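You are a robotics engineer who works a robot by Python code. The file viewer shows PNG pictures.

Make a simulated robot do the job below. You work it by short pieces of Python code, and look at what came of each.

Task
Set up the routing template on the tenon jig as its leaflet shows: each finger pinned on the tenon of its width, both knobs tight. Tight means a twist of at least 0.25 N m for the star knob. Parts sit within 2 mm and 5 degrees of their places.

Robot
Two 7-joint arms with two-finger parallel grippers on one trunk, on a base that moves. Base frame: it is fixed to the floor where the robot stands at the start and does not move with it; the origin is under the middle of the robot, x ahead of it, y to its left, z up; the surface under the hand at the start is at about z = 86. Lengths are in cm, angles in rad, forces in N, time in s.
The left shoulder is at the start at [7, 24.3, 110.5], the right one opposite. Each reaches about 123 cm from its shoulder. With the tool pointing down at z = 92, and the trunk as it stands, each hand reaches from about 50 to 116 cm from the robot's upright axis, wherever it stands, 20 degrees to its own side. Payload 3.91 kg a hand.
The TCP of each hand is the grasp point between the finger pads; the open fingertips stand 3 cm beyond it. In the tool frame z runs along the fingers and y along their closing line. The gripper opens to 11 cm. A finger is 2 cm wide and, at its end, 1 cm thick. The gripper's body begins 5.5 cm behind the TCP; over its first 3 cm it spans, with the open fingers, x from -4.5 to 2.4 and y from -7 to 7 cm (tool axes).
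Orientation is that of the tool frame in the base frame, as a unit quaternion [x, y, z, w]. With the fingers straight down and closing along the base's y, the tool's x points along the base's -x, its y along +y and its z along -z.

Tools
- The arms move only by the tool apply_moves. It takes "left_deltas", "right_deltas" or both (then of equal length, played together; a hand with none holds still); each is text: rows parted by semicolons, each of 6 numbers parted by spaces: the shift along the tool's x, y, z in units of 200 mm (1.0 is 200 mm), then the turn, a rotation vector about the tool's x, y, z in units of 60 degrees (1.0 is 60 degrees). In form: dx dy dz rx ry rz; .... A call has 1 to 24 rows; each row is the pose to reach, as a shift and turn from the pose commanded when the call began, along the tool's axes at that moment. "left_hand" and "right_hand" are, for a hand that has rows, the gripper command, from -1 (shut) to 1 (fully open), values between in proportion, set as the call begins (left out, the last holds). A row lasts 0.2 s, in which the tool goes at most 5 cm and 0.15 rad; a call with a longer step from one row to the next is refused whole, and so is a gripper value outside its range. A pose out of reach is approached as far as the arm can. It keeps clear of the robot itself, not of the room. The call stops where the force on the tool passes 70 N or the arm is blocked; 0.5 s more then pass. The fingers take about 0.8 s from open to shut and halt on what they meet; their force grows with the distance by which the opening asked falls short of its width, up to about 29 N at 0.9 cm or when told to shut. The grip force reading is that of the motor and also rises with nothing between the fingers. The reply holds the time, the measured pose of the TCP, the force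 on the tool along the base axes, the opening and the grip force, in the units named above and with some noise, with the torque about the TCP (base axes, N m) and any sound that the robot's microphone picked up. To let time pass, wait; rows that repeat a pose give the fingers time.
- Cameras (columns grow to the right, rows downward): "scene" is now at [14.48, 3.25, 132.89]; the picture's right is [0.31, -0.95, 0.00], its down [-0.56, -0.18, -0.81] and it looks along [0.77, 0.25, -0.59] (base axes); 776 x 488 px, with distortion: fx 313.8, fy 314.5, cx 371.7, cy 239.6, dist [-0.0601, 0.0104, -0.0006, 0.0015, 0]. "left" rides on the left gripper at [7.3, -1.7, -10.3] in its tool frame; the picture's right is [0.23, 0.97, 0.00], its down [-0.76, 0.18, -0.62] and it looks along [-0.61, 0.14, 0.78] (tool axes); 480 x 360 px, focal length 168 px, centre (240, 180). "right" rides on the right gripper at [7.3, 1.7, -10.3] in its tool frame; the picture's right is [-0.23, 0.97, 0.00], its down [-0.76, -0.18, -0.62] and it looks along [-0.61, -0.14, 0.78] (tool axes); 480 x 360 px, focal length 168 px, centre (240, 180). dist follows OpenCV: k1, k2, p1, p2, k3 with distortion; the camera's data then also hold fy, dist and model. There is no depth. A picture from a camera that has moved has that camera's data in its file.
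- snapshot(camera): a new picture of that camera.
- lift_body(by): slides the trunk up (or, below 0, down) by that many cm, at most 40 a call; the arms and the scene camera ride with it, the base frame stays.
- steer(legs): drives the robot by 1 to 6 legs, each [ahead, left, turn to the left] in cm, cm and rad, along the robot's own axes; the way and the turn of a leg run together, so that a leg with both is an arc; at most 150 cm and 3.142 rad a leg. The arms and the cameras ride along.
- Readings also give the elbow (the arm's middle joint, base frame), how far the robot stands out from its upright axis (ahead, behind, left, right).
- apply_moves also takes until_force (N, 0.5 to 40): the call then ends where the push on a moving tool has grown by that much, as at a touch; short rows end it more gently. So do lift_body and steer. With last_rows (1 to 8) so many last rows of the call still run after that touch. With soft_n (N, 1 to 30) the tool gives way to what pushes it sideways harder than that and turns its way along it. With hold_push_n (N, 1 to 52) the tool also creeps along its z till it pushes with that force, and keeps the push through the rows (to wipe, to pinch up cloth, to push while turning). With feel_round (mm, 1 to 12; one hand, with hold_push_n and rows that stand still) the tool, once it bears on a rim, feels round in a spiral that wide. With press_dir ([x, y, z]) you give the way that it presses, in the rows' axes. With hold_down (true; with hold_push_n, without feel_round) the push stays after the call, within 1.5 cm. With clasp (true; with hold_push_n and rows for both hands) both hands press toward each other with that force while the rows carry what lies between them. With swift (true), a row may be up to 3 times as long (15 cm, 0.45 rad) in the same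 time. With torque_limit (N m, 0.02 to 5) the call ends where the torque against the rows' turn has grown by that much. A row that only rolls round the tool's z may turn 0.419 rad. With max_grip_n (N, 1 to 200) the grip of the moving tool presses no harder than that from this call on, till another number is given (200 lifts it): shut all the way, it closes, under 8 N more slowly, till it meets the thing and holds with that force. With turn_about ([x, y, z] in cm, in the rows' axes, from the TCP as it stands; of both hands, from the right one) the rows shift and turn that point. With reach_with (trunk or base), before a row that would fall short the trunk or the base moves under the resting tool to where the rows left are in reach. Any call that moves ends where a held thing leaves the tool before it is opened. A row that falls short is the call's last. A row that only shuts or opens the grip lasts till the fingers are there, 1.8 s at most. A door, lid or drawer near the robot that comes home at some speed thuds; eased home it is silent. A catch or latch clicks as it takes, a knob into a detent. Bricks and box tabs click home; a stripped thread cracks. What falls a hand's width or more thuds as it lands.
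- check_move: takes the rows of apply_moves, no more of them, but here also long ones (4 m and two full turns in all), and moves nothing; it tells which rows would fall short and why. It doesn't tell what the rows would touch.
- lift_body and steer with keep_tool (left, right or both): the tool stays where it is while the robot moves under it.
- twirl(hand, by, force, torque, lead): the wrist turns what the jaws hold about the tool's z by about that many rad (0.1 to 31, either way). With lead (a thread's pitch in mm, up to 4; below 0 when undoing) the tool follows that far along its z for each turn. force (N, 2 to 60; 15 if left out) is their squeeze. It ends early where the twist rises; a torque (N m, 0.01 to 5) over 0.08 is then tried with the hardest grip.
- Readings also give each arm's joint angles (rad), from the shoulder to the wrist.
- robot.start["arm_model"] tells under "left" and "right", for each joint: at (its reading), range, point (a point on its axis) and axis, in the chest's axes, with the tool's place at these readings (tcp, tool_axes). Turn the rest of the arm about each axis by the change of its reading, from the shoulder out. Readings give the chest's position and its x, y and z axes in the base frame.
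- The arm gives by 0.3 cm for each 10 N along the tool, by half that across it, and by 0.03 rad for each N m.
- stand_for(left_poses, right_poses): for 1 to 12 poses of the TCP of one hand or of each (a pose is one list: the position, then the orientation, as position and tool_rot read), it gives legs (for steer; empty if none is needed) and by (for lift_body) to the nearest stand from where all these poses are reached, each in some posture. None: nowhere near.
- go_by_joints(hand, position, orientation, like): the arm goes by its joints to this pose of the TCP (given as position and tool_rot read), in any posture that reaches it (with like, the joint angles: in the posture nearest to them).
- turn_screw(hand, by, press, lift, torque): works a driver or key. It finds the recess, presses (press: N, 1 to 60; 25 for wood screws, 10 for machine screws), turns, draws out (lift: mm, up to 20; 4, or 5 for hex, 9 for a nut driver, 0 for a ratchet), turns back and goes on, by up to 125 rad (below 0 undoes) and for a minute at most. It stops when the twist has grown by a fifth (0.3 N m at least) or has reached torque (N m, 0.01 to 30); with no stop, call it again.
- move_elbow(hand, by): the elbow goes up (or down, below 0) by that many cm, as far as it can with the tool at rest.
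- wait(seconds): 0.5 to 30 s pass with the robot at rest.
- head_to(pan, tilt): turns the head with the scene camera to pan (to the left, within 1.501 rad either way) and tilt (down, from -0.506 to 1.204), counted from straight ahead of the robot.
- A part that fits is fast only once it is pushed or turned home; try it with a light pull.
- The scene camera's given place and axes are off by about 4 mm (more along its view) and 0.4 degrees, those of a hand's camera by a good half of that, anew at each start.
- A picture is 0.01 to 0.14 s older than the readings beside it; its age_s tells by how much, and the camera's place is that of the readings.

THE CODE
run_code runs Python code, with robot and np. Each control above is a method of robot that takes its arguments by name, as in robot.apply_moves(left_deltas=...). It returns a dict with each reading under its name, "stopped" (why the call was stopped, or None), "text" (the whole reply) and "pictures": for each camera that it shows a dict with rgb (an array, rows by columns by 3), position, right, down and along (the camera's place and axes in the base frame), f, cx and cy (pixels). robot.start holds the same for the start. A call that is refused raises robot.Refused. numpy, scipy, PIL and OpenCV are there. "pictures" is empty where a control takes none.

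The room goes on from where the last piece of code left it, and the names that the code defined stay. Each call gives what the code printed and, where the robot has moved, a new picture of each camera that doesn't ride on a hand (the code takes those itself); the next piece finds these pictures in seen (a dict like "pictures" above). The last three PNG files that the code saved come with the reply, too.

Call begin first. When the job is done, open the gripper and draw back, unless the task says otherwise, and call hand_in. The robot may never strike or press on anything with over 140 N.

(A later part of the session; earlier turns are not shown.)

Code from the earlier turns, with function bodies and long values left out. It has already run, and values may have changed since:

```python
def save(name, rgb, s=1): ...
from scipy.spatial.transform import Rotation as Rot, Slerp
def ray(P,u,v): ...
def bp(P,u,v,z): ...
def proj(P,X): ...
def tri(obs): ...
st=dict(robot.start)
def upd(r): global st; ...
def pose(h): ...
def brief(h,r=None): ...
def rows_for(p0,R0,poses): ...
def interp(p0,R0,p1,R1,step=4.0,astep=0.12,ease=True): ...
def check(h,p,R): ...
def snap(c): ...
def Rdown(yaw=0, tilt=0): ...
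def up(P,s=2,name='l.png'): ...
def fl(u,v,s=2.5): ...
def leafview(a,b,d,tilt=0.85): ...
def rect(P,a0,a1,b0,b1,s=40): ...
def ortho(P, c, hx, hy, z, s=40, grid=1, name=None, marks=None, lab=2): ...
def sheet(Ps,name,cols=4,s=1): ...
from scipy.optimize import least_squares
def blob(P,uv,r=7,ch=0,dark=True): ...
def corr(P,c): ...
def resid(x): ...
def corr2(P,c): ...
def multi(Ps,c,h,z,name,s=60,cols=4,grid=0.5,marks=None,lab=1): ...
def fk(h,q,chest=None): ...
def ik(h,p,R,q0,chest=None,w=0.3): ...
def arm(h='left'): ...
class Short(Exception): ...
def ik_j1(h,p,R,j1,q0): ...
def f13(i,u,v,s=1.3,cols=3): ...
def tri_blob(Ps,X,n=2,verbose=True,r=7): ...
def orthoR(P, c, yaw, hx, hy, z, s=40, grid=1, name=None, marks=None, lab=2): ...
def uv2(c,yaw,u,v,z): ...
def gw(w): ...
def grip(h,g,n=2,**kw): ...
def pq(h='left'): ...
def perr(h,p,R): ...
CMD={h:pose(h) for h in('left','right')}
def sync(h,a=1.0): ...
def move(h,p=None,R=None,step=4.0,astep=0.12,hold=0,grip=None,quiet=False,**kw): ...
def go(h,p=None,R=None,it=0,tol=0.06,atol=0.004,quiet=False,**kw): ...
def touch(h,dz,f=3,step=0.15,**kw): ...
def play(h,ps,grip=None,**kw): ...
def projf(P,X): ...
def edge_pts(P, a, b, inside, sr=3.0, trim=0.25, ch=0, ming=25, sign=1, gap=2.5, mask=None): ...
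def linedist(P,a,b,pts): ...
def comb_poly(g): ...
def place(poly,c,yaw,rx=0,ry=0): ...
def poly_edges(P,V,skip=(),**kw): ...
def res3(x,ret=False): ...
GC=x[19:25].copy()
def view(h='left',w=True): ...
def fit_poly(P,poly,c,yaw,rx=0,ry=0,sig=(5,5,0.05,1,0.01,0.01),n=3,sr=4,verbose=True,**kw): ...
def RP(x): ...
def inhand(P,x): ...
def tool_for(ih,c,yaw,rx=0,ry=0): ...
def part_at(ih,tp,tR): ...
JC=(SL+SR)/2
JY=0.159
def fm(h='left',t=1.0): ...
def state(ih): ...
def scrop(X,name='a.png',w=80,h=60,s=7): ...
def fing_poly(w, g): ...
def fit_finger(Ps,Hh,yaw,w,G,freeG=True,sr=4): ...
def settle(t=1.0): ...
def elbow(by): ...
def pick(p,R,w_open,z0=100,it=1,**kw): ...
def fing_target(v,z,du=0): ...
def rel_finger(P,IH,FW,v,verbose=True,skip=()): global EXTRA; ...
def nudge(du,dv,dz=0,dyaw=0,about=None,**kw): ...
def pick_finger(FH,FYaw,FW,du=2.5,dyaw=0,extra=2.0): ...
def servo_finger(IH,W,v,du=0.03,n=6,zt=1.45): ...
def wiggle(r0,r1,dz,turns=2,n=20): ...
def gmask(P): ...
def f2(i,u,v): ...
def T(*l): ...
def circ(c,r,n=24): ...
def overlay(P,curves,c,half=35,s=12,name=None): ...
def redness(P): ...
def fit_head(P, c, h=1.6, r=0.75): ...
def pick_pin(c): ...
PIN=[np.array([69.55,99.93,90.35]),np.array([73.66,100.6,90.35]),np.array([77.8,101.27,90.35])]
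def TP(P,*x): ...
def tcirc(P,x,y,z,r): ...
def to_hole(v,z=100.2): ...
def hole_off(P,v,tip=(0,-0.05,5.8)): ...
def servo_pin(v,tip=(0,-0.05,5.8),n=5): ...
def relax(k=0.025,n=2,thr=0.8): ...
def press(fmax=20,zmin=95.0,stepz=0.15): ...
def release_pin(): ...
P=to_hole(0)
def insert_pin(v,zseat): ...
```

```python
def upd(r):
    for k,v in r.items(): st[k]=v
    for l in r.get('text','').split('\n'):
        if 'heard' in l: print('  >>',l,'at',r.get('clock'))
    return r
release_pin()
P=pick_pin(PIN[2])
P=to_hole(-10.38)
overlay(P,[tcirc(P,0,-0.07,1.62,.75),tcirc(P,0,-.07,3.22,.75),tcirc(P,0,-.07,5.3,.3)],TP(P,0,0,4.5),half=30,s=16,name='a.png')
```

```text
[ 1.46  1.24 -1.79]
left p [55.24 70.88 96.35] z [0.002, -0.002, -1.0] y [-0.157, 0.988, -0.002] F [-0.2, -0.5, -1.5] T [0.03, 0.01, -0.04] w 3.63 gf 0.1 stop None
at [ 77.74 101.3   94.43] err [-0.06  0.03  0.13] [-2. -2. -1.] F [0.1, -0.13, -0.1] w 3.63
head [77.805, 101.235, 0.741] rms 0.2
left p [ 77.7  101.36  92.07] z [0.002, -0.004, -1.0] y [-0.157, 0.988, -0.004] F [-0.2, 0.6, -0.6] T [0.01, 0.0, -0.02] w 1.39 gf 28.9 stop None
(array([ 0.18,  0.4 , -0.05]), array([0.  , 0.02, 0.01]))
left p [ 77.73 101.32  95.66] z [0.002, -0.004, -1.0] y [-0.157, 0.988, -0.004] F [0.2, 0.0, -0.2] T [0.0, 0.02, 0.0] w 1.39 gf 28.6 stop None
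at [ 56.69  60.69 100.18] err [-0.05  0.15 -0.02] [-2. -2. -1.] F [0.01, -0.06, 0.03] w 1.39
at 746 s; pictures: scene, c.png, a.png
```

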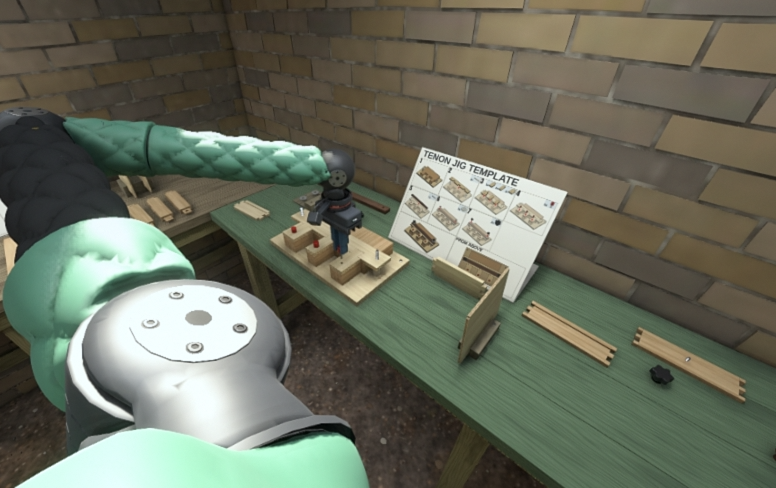

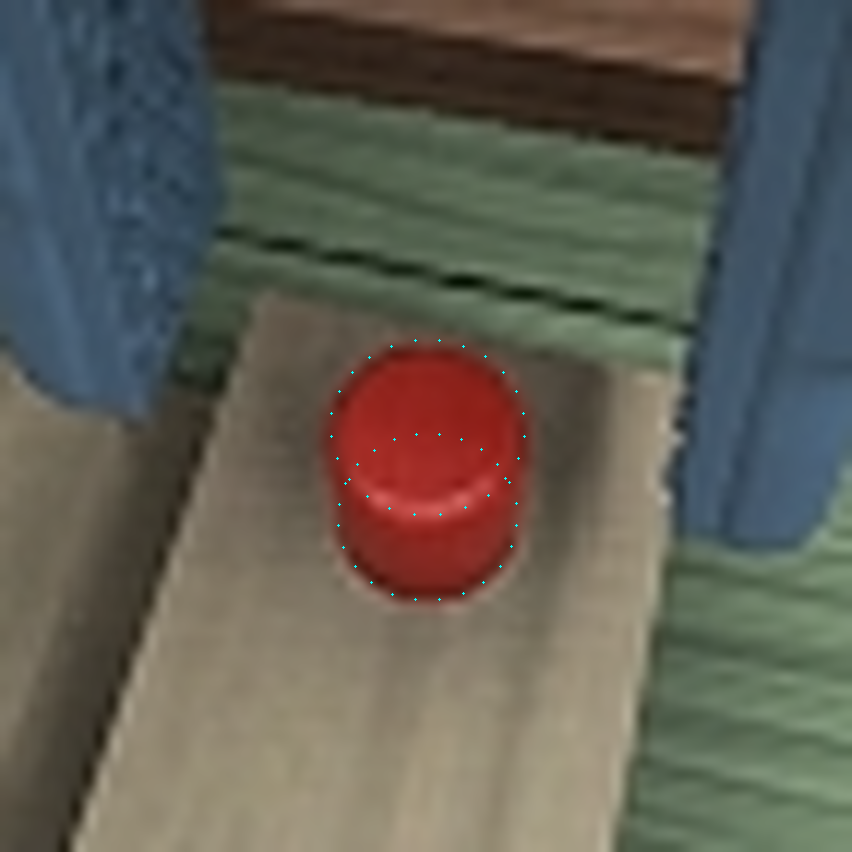

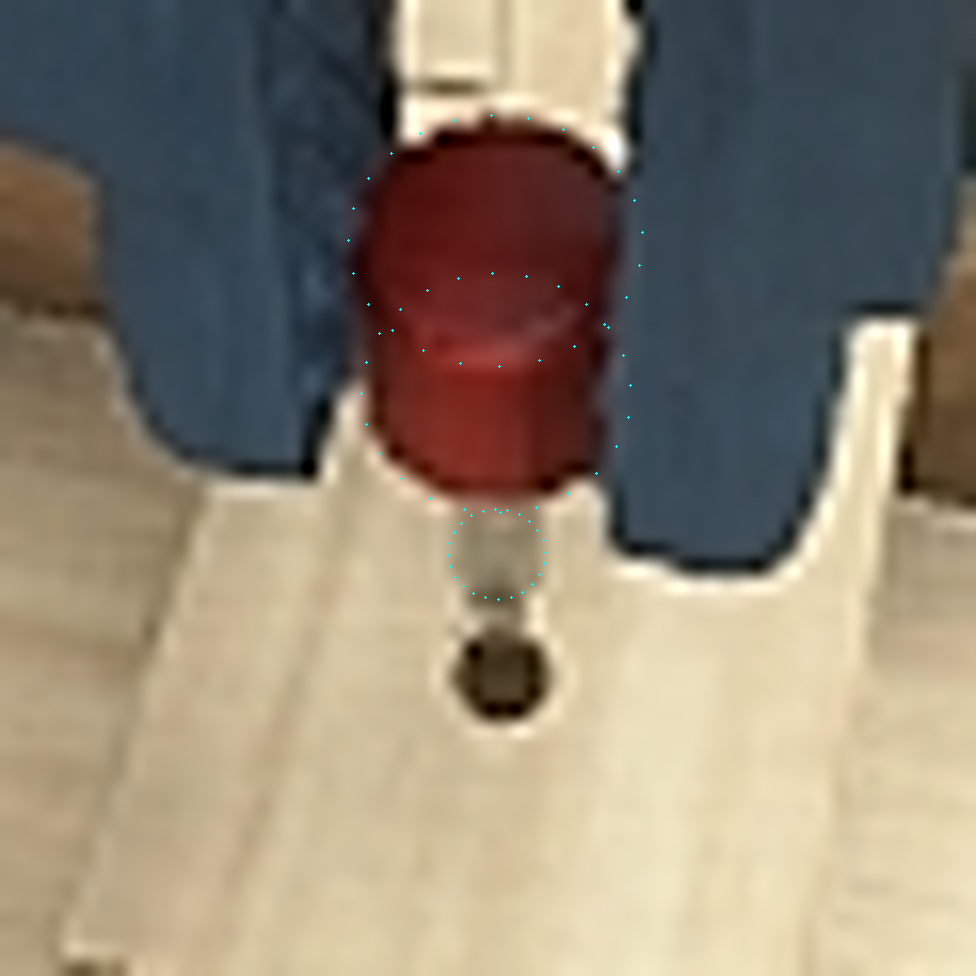

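```python
def insert_pin(v,zseat,tip):
    P=servo_pin(v,tip=tip)
    z=pose('left')[0][2]
    r=touch('left',z-(zseat+1.9),f=3.5,step=0.12); 
    assert pose('left')[0][2]<zseat+2.3,'on rim'
    print(relax())
    r=touch('left',1.3,f=5,step=0.1); print(relax())
    assert pose('left')[0][2]<zseat+1.05,'caught at tenon'
    press(fmax=19,zmin=zseat-1.2,stepz=0.2)
insert_pin(-10.38,96.27,(-0.1,-0.06,6.0))
```

```text
hole - tip [-0.048, -0.03, -1.246] area 26.3 hole [ -7.55 -10.39]
hole - tip [0.062, 0.001, -1.246] area 32.3 hole [ -7.44 -10.36]
hole - tip [-0.047, -0.03, -1.246] area 26.4 hole [ -7.55 -10.39]
hole - tip [0.058, -0.003, -1.236] area 31.9 hole [ -7.45 -10.36]
hole - tip [0.064, 0.002, -1.236] area 32.9 hole [ -7.44 -10.36]
left p [56.65 60.58 98.19] z [0.002, -0.002, -1.0] y [-0.157, 0.988, -0.002] F [0.0, -0.3, -0.5] T [0.0, -0.02, -0.04] w 1.39 gf 28.7 stop None
[ 0.17 -0.01  0.1 ]
left p [56.73 60.67 97.01] z [-0.002, -0.004, -1.0] y [-0.157, 0.988, -0.004] F [-1.6, -2.3, 0.6] T [-0.09, 0.1, 0.02] w 1.39 gf 29.1 stop stopped in row 13 (left hand): the force on the tool changed by as much as was asked; the commanded pose now lies on the row's line, as far along as the tool got
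[ 0.3 -0.9 -2.1]
96.81 [56.74 60.63 97.01] [-1.5   1.83  3.28] []
96.61 [56.74 60.62 96.96] [-2.54  1.92  7.5 ] []
96.41 [56.67 60.65 96.99] [-1.06  1.38 10.19] []
96.21 [56.69 60.6  96.5 ] [-2.95  2.47  7.64] []
96.01 [56.67 60.6  96.48] [-2.87  2.43  7.63] []
  >> heard: snap at 768.4
95.81 [56.74 60.57 96.17] [-2.83  2.4   7.5 ] ['heard: snap']
95.61 [56.73 60.57 96.16] [-3.03  3.06 13.89] []
95.41 [56.73 60.56 96.15] [-3.03  3.33 16.24] []
95.21 [56.58 60.55 96.17] [-3.86  4.1  20.83] []
at 773 s; pictures: scene
```

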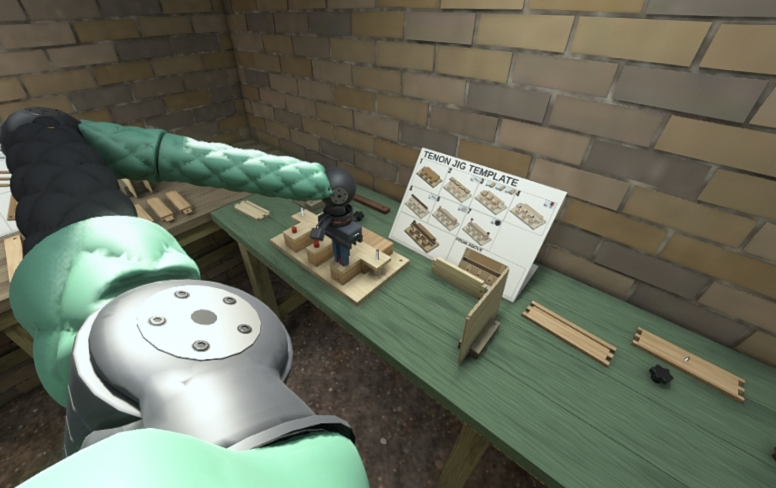

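```python
release_pin()
go('left',[54,70.6,104],Rdown(JY,0.4),grip=1,quiet=True)
go('left',[50,71.5,101.5],Rdown(JY,0.85)); Q1=view(w=False); arm()
save('a.png',np.hstack([overlay(Q1,[circ(uv2(JC,JY,-7.5,v,94.5),.75),circ(uv2(JC,JY,-7.5,v,92.9),.75)],uv2(JC,JY,-7.5,v,93.5),half=22,s=12) for v in(10.38,0,-10.38)]))
go('left',[56,80,108],Rdown(JY,0.3),quiet=True)
BV=[]
for p,y in (([80,98,106],JY),([82,110,101],JY),([86,88,101],JY),([84,98,102],JY-1.0)):
    go('left',p,Rdown(y)); arm(); BV.append(view(w=False))
sheet(BV,'b.png',2,2)
```

```text
[-1.64  1.4  -2.05]
left p [56.61 60.61 96.23] z [-0.004, 0.004, -1.0] y [-0.157, 0.988, 0.004] F [-0.6, 0.6, -0.4] T [-0.01, 0.01, 0.03] w 3.64 gf 0.1 stop None
at [ 49.97  71.56 101.95] err [-0.03  0.06  0.45] [ 0.  6. -0.] F [0.18, -0.11, -0.1] w 10.98
[ 1.38  2.27 -1.76  2.31  1.05 -0.44  0.49] elbow [-11.57, 68.14, 131.08] chest [13.08, -0.14, 125.66]
at [ 80.07  97.97 106.11] err [ 0.07 -0.03  0.11] [-2. -2. -3.] F [0.17, -0.02, 0.43] w 10.98
[ 1.19  1.36 -1.03  1.01  1.42 -1.65 -0.22] elbow [34.57, 76.54, 121.71] chest [13.66, 0.11, 125.43]
clock: 791.9
left_position: [82.09, 108.45, 101.9]
left_tool_rot: [-0.077, 0.997, -0.001, 0.0]
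left_contact_force: [0.9, -0.3, 0.8]
left_wrist_torque: [-0.01, 0.02, 0.01]
left_gripper_width: 10.98
left_gripper_force: 0.1
left_joint angles: [1.407, 1.045, -1.056, 0.239, 1.194, -1.574, -0.672]
left_elbow: [49.84, 69.21, 122.79]
left hand out of reach, approached as far as the arm can: row 4 (row 4: the arm is stretched; short by 1.9 cm and 0.0 rad)
right_position: [57.98, -51.84, 128.09]
right_tool_rot: [0.295, 0.956, -0.002, 0.0]
right_contact_force: [-0.6, 0.3, -0.1]
right_wrist_torque: [0.0, -0.01, 0.0]
right_gripper_width: 6.8
right_gripper_force: 0.0
right_joint angles: [1.384, 1.642, -0.883, 2.258, -1.229, 1.939, -1.861]
right_elbow: [19.17, -78.29, 128.04]
left joints allow a turn about the tool's z of: [2.269, -3.665]
trunk travel left (down, up): [-70.1, 23.9]
robot x, y, heading: [13.05, -0.1, -0.004]
stands out: [74.5, 27.0, 115.8, 86.7]
chest position: [13.65, 0.2, 125.6]
chest axes: [[1.0, -0.0021, -0.0061], [0.0021, 1.0, -0.0017], [0.0061, 0.0017, 1.0]]
head pan, tilt: [0.899, 0.648]
Traceback (most recent call last):
  File "code76", line 9, in <module>
    go('left',p,Rdown(y)); arm(); BV.append(view(w=False))
    ~~^^^^^^^^^^^^^^^^^^^
  File "code27", line 27, in go
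    if r['stopped'] or 'out of reach' in r['text']: print(r['text']); raise Short(str(r['stopped']))
                                                                      ^^^^^^^^^^^^^^^^^^^^^^^^^^^^^^
Short: None
at 792 s; pictures: scene, a.png
```

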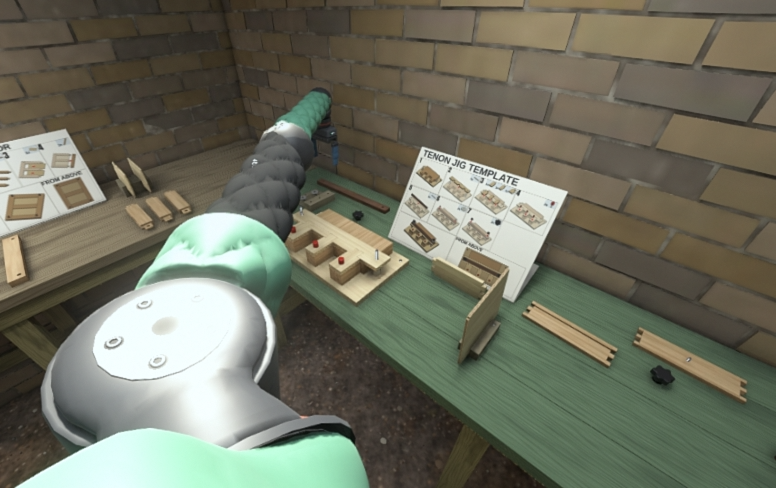

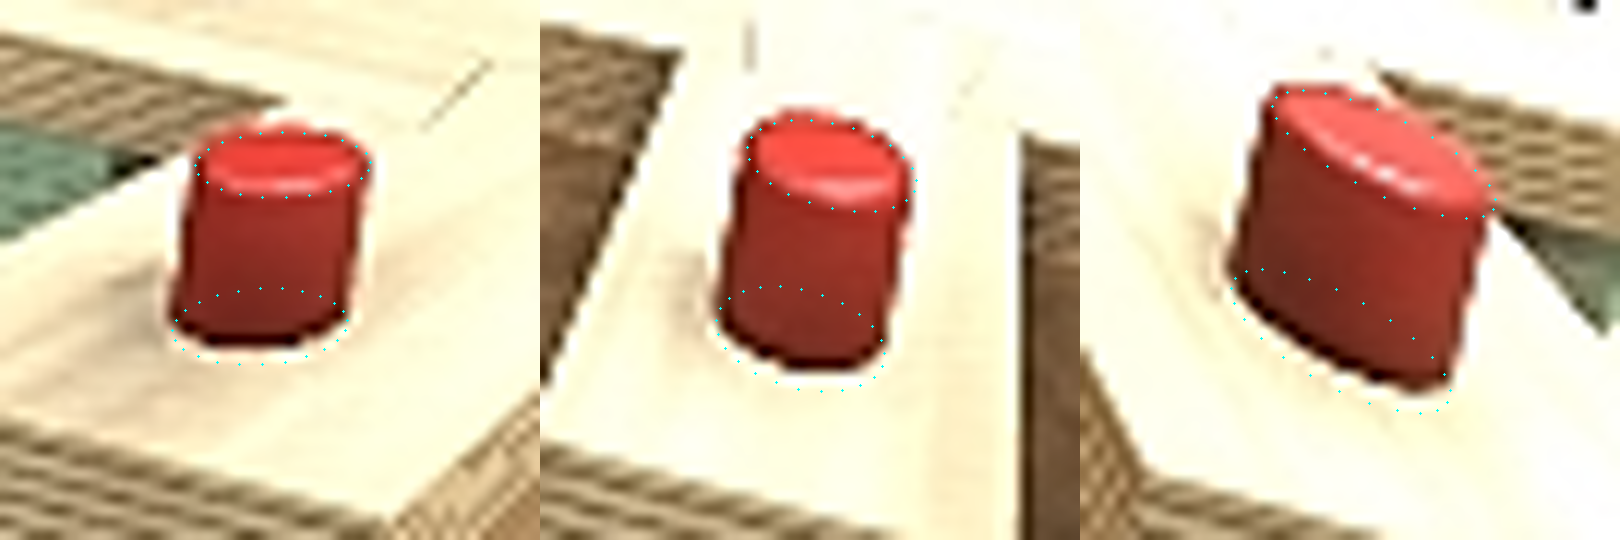

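```python
go('left',[72,80,110],Rdown(JY)); arm()
r=upd(robot.steer(legs=[[-2,20,0]])); print(r['stopped'],r['robot x, y, heading']); settle(); sync('left'); sync('right'); brief('left')
r=upd(robot.head_to(pan=0.8,tilt=0.65))
BV=[]
for p,y in (([80,98,106],JY),([82,110,101],JY),([85,88,101],JY),([84,98,102],JY-1.0)):
    go('left',p,Rdown(y)); arm(); BV.append(view(w=False))
sheet(BV,'b.png',2,2)
```

```text
at [ 71.7   79.65 110.05] err [-0.3  -0.35  0.05] [4. 2. 1.] F [-0.04, -0.08, -0.26] w 10.98
[ 0.97  1.63 -0.93  1.67  1.6  -1.6   0.21] elbow [21.18, 78.31, 127.43] chest [13.49, 0.13, 125.51]
None [10.76, 19.93, 0.006]
left p [ 69.42  99.71 110.09] z [-0.002, 0.002, -1.0] y [-0.161, 0.987, 0.002] F [0.1, -0.2, -0.4] T [0.06, 0.02, 0.02] w 10.98 gf 0.1 stop None
at [ 80.26  98.1  105.89] err [ 0.26  0.1  -0.11] [2. 2. 3.] F [-0.12, 0.1, 0.11] w 10.98
[ 0.99  1.39 -0.89  1.48  1.46 -1.67  0.21] elbow [29.88, 96.68, 120.77] chest [11.58, 19.99, 125.43]
at [ 82.06 110.12 100.87] err [ 0.06  0.12 -0.13] [2. 2. 3.] F [0.13, -0.02, 0.19] w 10.98
[ 1.04  1.31 -0.94  1.14  1.4  -1.62 -0.05] elbow [33.36, 95.88, 118.54] chest [11.47, 19.92, 125.18]
at [ 85.14  88.19 100.81] err [ 0.14  0.19 -0.19] [4. 0. 3.] F [-0.11, 0.12, 0.1] w 10.98
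[ 0.99  1.27 -0.93  1.54  1.4  -1.65  0.37] elbow [35.21, 95.1, 116.93] chest [11.57, 19.92, 125.41]
at [ 84.14  98.   101.91] err [ 0.14  0.   -0.09] [ 4. -2.  2.] F [0.0, -0.09, -0.1] w 10.98
[ 1.05  1.31 -0.98  1.39  1.42 -1.62 -0.81] elbow [33.34, 95.63, 118.96] chest [11.7, 20.07, 125.55]
at 812 s; pictures: scene, b.png
```

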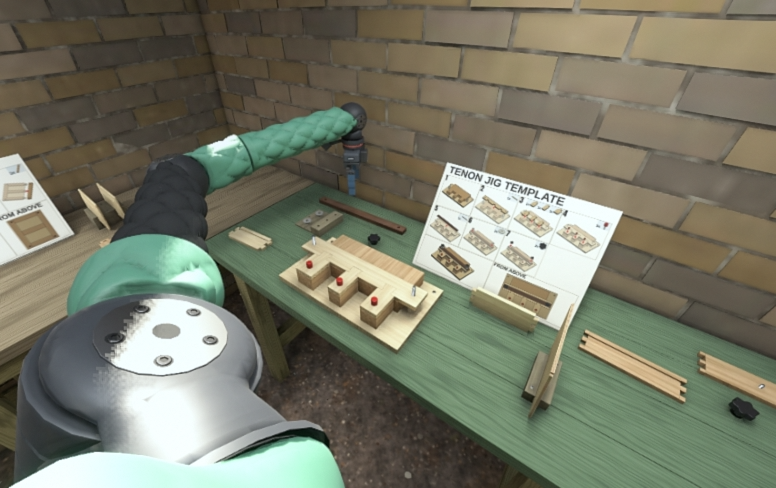

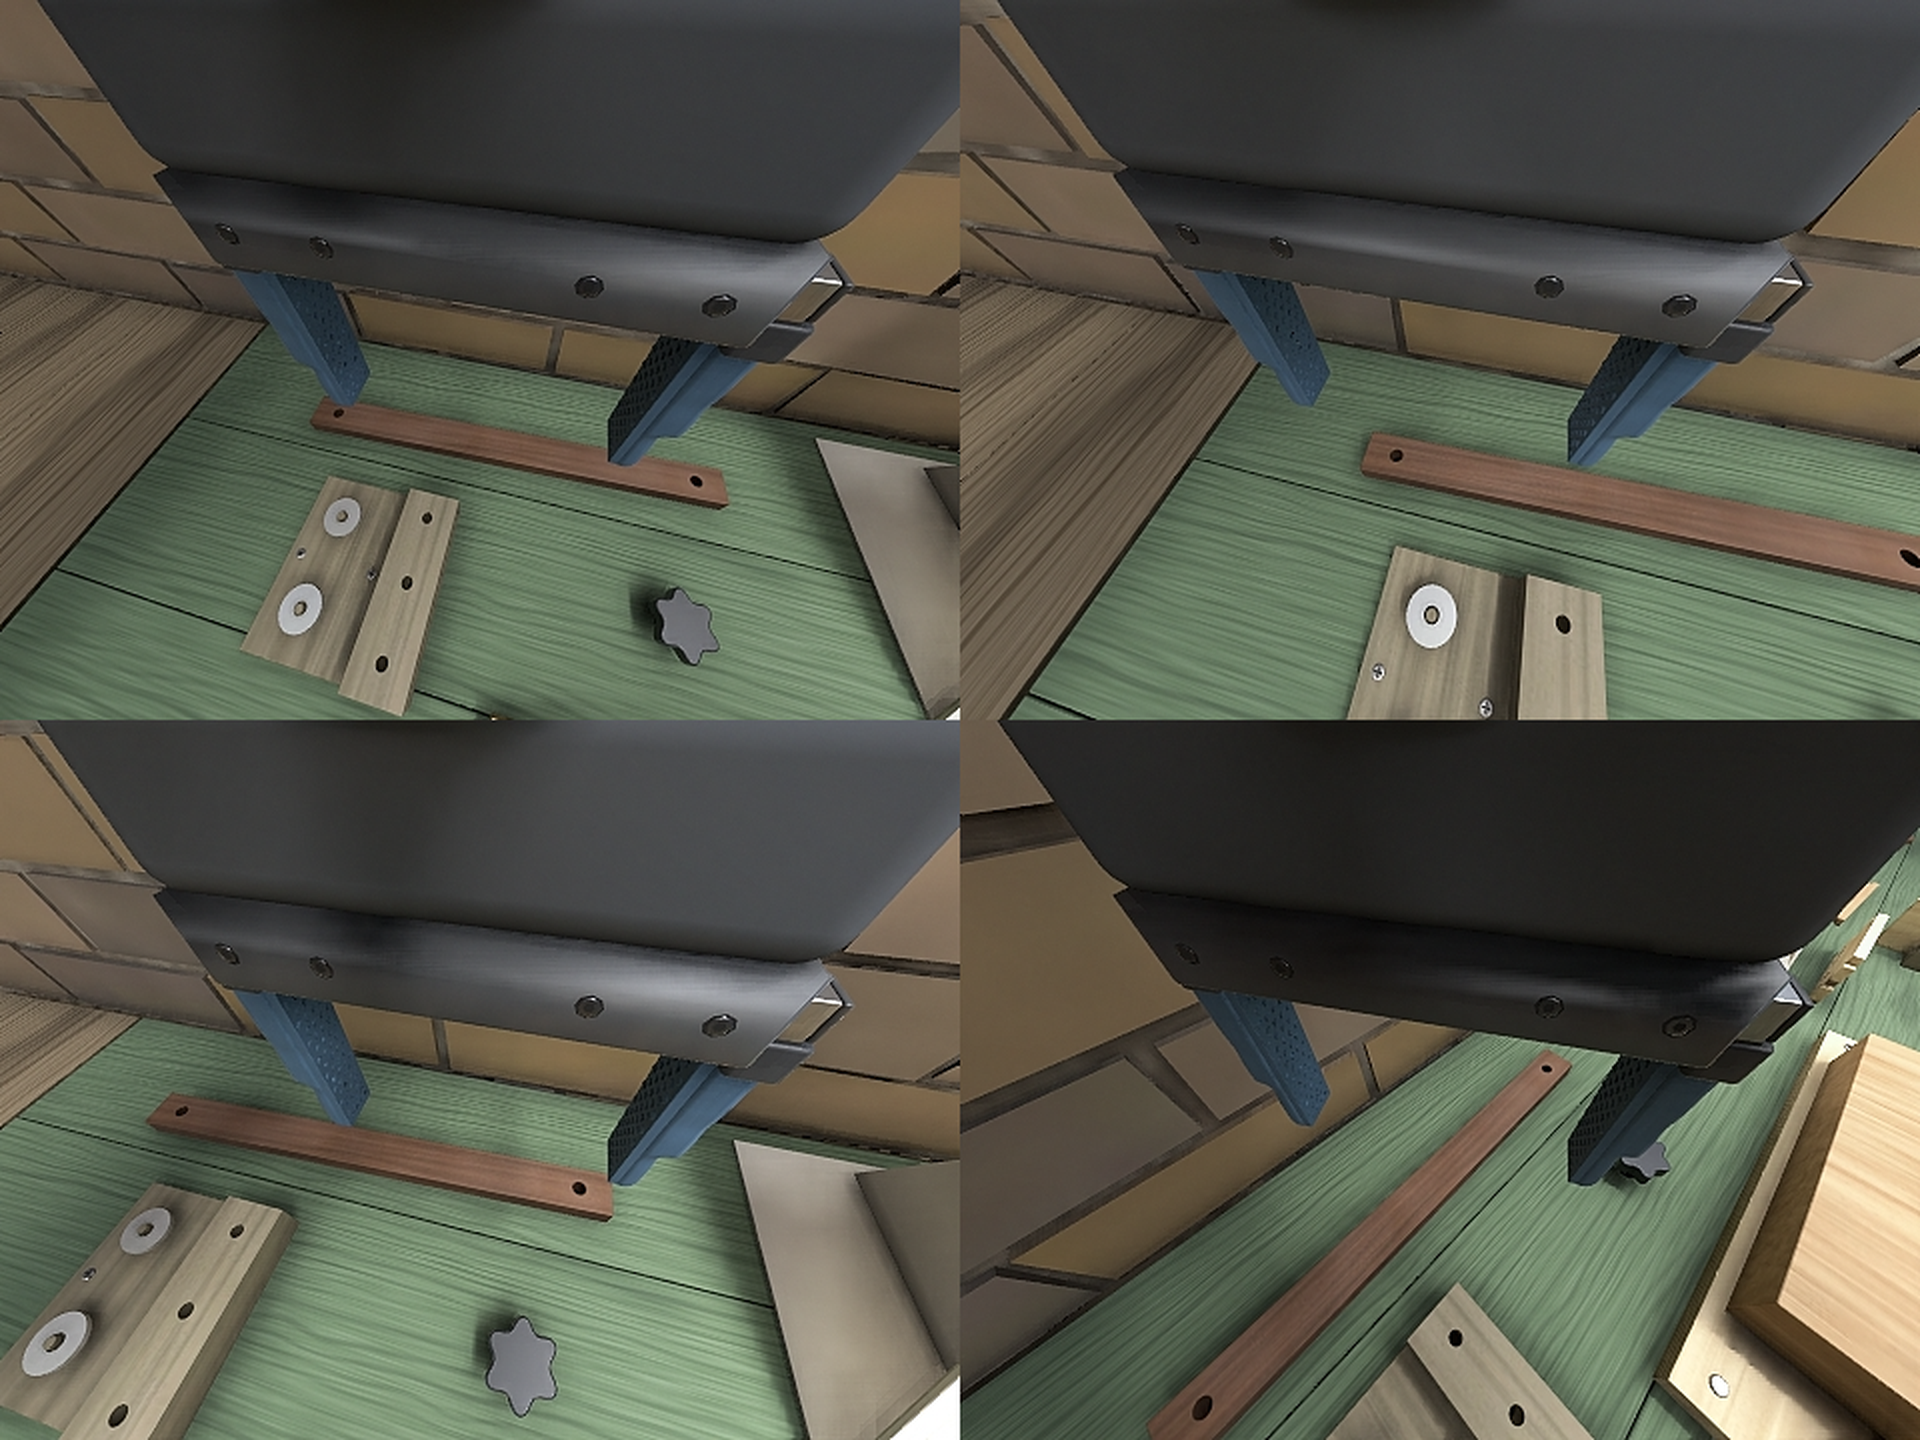

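```python
def blob2(P,uv,r=7):
    Q=dict(P); g=P['rgb'][...,0].astype(float); u,v=np.round(uv).astype(int)
    if u<r+3 or v<r+3 or u>480-r-4 or v>360-r-4: return None
    med=np.median(g[v-r:v+r+1,u-r:u+r+1]); 
    if med<50: return None
    Q['rgb']=np.clip(P['rgb'].astype(float)*200/med,0,255); return blob(Q,uv,r)
def joint(Ps,X0,zgroups=(),tolpx=5):
    X0=np.array(X0,float); ob=[]
    for i,P in enumerate(Ps):
        for j,X in enumerate(X0):
            if (X-P['position'])@P['along']<2: continue
            uv=proj(P,X)[0]; b=blob2(P,uv,8)
            if b is not None and np.linalg.norm(b[0]-uv)<tolpx: ob.append((i,j,b[0]))
    n=len(X0)
    def f(x):
        X=x[:3*n].reshape(-1,3); dv=x[3*n:].reshape(-1,3); o=[dv.ravel()/0.06,(X-X0).ravel()/1.0]
        for g in zgroups: o.append((X[list(g),2]-X[list(g),2].mean())/0.01)
        for i,j,uv in ob: o.append((projf(Ps[i],X[j]-dv[i])[0]-uv)/0.15)
        return np.concatenate(o)
    s=least_squares(f,np.r_[X0.ravel(),np.zeros(3*len(Ps))],loss='soft_l1')
    print([(i,j) for i,j,_ in ob],'cost',round(2*s.cost,1)); return s.x[:3*n].reshape(-1,3),s.x[3*n:].reshape(-1,3)
XB,dv=joint(BV,[[82.9,113.63,87.6],[89.28,81.92,87.6],[77.8,101.27,88.75],[73.66,100.6,88.75],[69.55,99.93,88.75]],[(0,1),(2,3,4)]); print(XB,dv)
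BC=(XB[0]+XB[1])/2; BYaw=-np.arctan2(*(XB[0]-XB[1])[:2]); print(BC,BYaw,np.linalg.norm(XB[0]-XB[1]))
save('a.png',np.vstack([np.array(orthoR(P,BC,BYaw,3,20,BC[2],45,lab=1)) for P in BV]))
print('wall',bp(BV[0],*f2(0,560,372),86),bp(BV[0],*f2(0,900,440),86))
```

```text
[(0, 0), (0, 1), (0, 2), (0, 3), (0, 4), (1, 0), (1, 2), (2, 0), (2, 1), (2, 2), (2, 3), (2, 4), (3, 0), (3, 1), (3, 2)] cost 8.3
[[ 83.15 113.88  87.43]
 [ 89.26  81.99  87.43]
 [ 77.88 101.28  88.66]
 [ 73.72 100.62  88.66]
 [ 69.57  99.95  88.66]] [[-0.03 -0.03 -0.02]
 [-0.01 -0.04 -0.04]
 [ 0.05  0.01  0.07]
 [-0.    0.08  0.01]]
[86.21 97.93 87.43] 0.18932537526630866 32.46949156925026
wall [97.31 95.49 86.  ] [101.74  63.48  86.  ]
at 812 s; pictures: a.png
```

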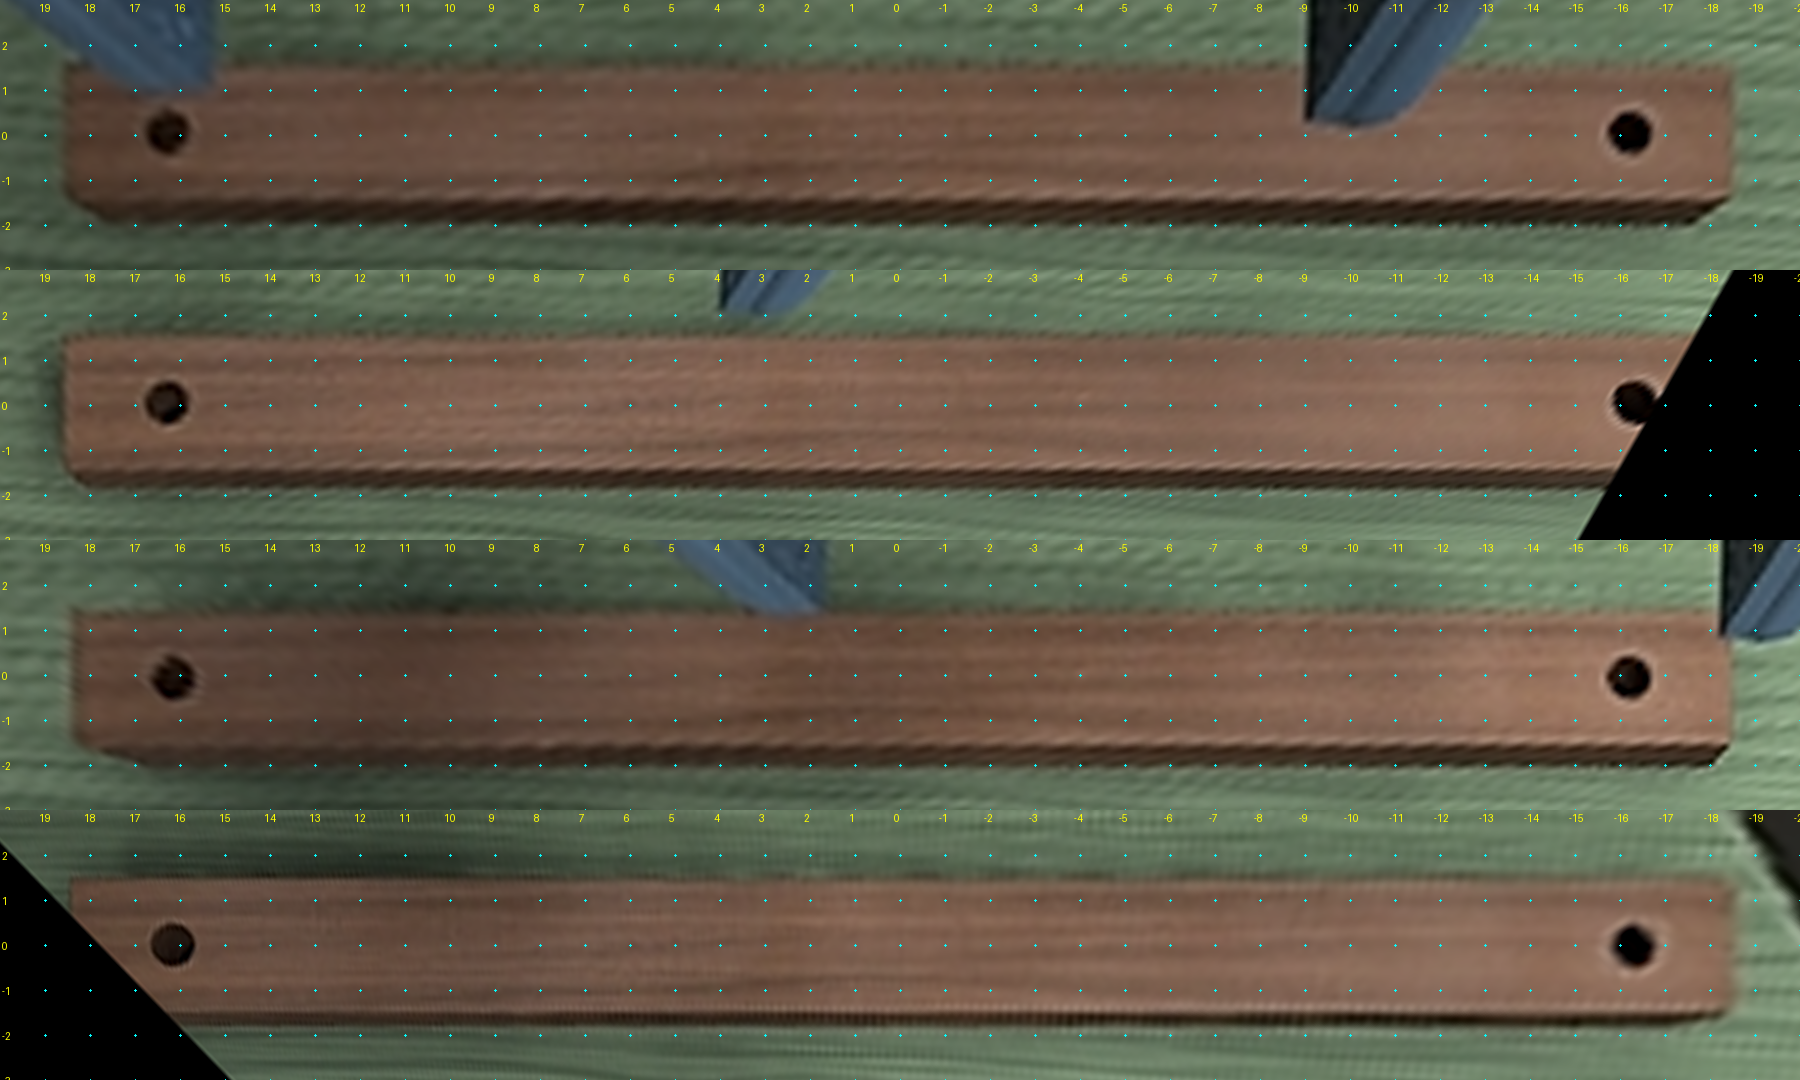

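```python
Rg=Rdown(BYaw-np.pi/2); BC[2]=87.5
go('left',[BC[0],BC[1],100],Rg,grip=gw(5.0)); elbow(6)
go('left',[BC[0],BC[1],91.5],Rg,step=1.5,it=1,until_force=8); P=view(w=False)
def bar_poly(w=1.5): return np.array([(w,18.5),(w,-18.5),(-w,-18.5),(-w,18.5)])
def ref_off(P,Xs):
    o=[]
    for X in Xs:
        b=blob2(P,proj(P,X)[0],10)
        if b is not None: o.append(bp(P,*b[0],X[2])-X)
    o=np.array(o); print('ref',Rot.from_euler('z',-JY).apply(o)[:,:2].round(3).tolist()); return o.mean(0)
ref_off(P,XB[2:])
xx=fit_poly(P,bar_poly(),BC,BYaw,sig=(5,0.01,0.02,1,0.002,0.002),ch=(1,-1,0),ming=6)
assert abs(xx[0]-BC[0])<0.4
up(P,2,'a.png')
r=move('left',[BC[0],BC[1],89.25],Rg,step=0.3,until_force=5); settle(0.5); assert pose('left')[0][2]<89.5
Pb0=view(w=False); ref_off(Pb0,XB[2:])
grip('left',-1,3); Pb1=view(); o=ref_off(Pb1,XB[2:]); up(Pb1,2,'b.png')
xg=fit_poly(Pb1,bar_poly(),BC+o,BYaw,sig=(5,0.01,0.02,1,0.002,0.002),ch=(1,-1,0),ming=6); print(inhand(Pb1,xg)[0])
save('c.png',np.vstack([np.array(orthoR(P,BC,BYaw,4,10,BC[2],70,lab=1)) for P in (Pb0,Pb1)]))
```

```text
at [86.38 98.   99.84] err [ 0.17  0.07 -0.16] [3. 0. 0.] F [0.05, -0.08, -0.06] w 4.99
[ 1.42  1.3  -1.49  1.32  1.54 -1.49 -1.36] elbow [35.97, 95.24, 123.19] chest [11.63, 19.94, 125.67]
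at [86.17 97.98 91.44] err [-0.04  0.05 -0.06] [3. 0. 3.] F [0.01, -0.04, 0.44] w 4.99
ref [[-0.023, -0.022], [-0.021, -0.029]]
fit [86.174, 97.932, 87.373] [0.1888, 0.0001, 0.0001] n 210 med 0.0
left p [86.22 97.84 89.26] z [-0.0, 0.003, -1.0] y [0.982, 0.191, 0.0] F [0.0, 1.1, 0.1] T [0.01, 0.0, -0.03] w 4.99 gf 0.1 stop None
ref [[-0.027, 0.043]]
left p [86.17 97.83 89.28] z [-0.002, 0.001, -1.0] y [0.982, 0.191, -0.001] F [0.6, 0.2, 2.7] T [-0.1, -0.08, -0.1] w 2.94 gf 28.6 stop None
ref [[-0.025, 0.045]]
fit [86.218, 97.972, 87.48] [0.1887, -0.0002, 0.0002] n 90 med 0.09
[ 0.02 -0.09  1.74]
at 827 s; pictures: scene, a.png, b.png, c.png
```

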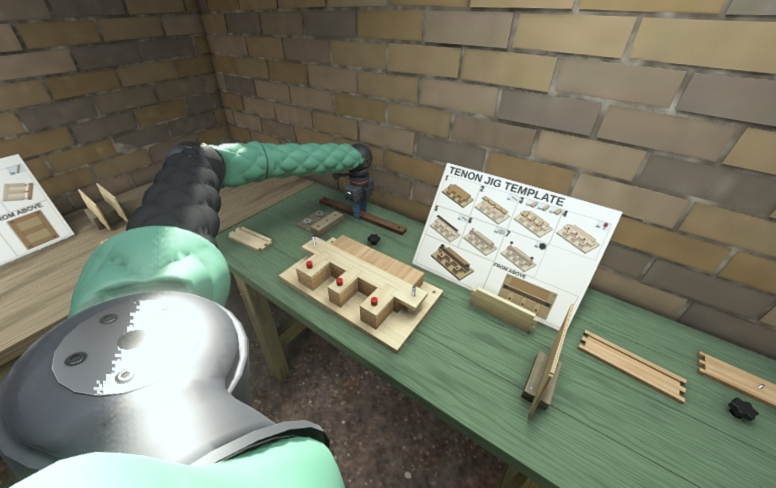

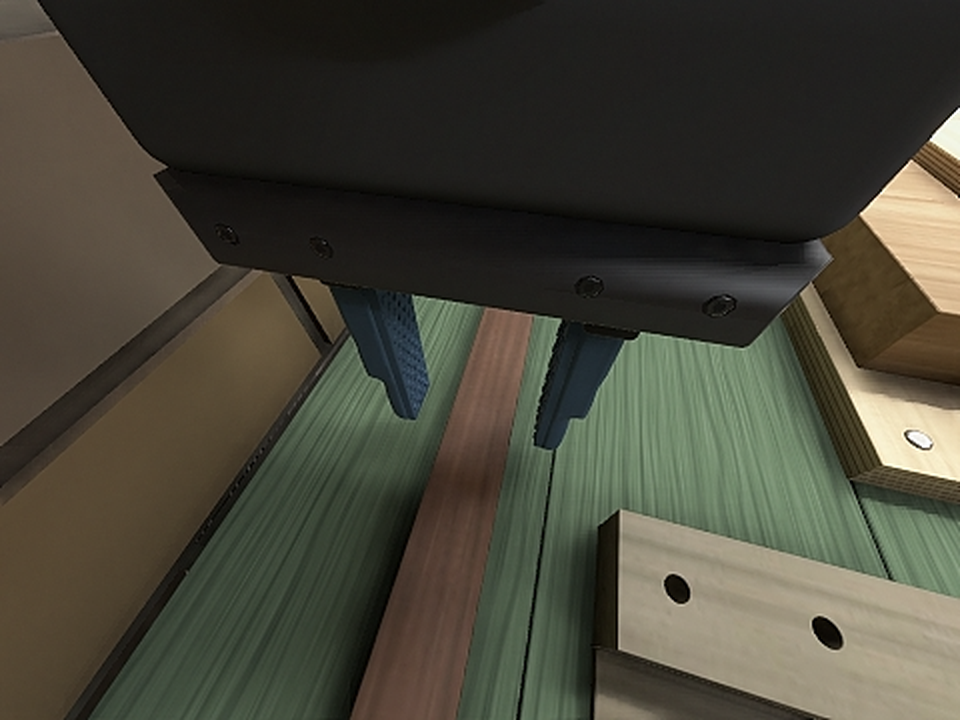

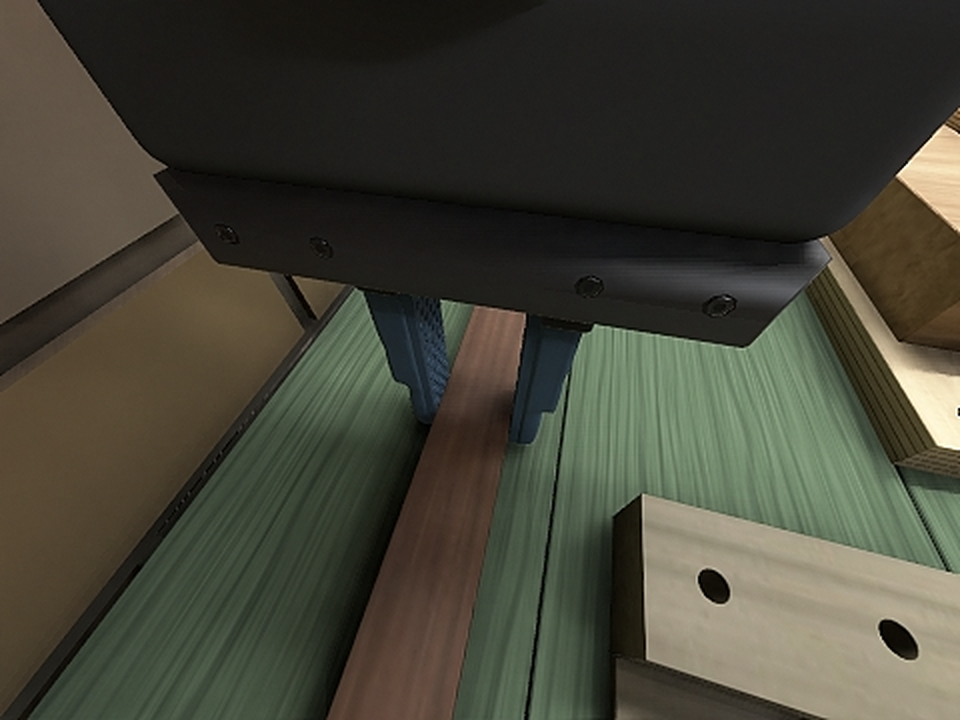

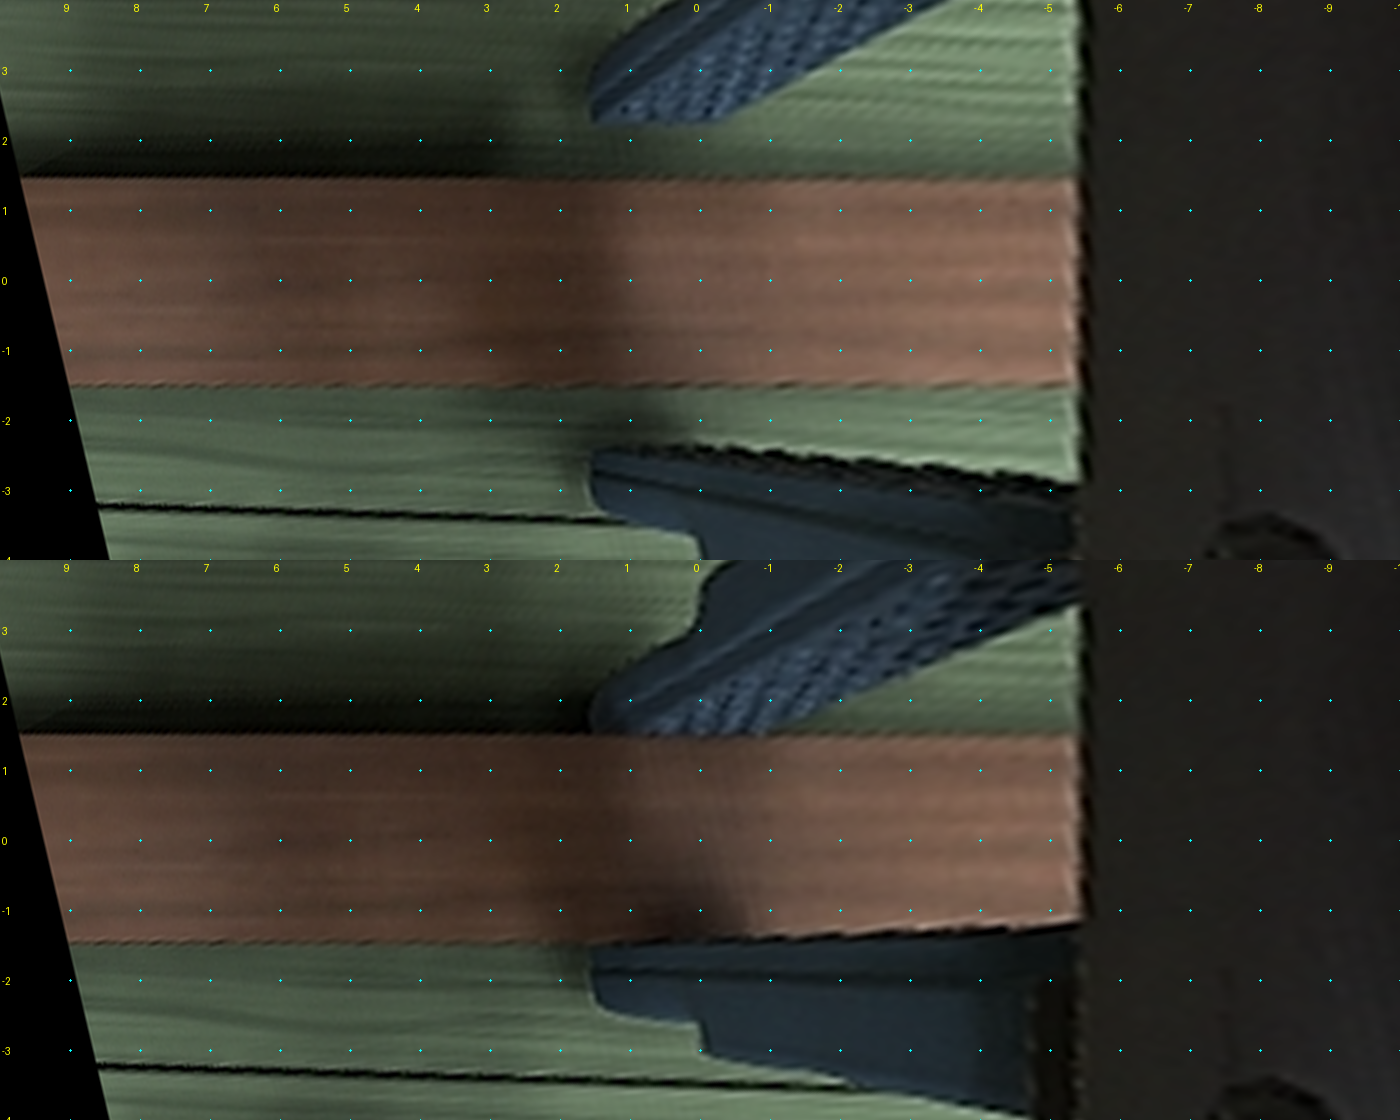

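```python
IH=inhand(Pb1,xg)
go('left',[BC[0],BC[1],93],Rg,step=0.8); P=view(w=False); print(fm())
x0=part_at(IH,P['tp'],P['tR']); xx=fit_poly(P,bar_poly(),x0[:3],*x0[3:],sig=(5,0.01,0.02,1,0.002,0.002),ch=(1,-1,0),ming=6); ih2=inhand(P,xx); print(ih2[0],(IH[1].inv()*ih2[1]).as_rotvec().round(4).tolist())
IH=(np.array([IH[0][0],ih2[0][1],IH[0][2]]),ih2[1])
go('left',[BC[0]-2,BC[1],104],Rg,step=2.5,quiet=True); go('left',[63,92,104],Rg,step=3,quiet=True)
p,R=tool_for(IH,[JC[0],JC[1],102.3],JY); go('left',p,R,step=3); arm()
p,R=tool_for(IH,[JC[0],JC[1],98.2],JY); go('left',p,R,step=1,it=2); P=view(w=False); up(P,2,'a.png')
xb=part_at(IH,P['tp'],P['tR']); print(xb.round(4).tolist())
orthoR(P,JC,JY,11,14,92.9,50,lab=1,name='b.png',marks=comb_poly(GC).tolist())
```

```text
at [86.29 98.12 92.91] err [ 0.08  0.19 -0.09] [1. 4. 3.] F [-0.14, 0.16, -0.98] w 2.94
(array([ 0.04, -0.04, -1.28]), array([ 0.02,  0.04, -0.03]))
fit [86.262, 98.091, 91.174] [0.189, -0.0035, 0.0045] n 125 med 0.09
[ 0.02 -0.09  1.76] [0.0002, 0.0002, 0.0006]
at [ 62.72  71.93 104.1 ] err [0.16 0.05 0.06] [-1. -2. -0.] F [0.04, -0.04, -0.83] w 2.94
[ 1.3   1.61 -1.34  2.24  1.55 -1.54 -0.78] elbow [19.66, 98.38, 124.79] chest [11.51, 19.87, 124.67]
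at [62.66 71.9  99.96] err [0.1  0.02 0.02] [-1. -2. -0.] F [-0.09, -0.14, -1.12] w 2.94
[62.556, 71.8266, 98.2689, 0.158, 0.0019, -0.0011]
at 847 s; pictures: scene, a.png, b.png
```

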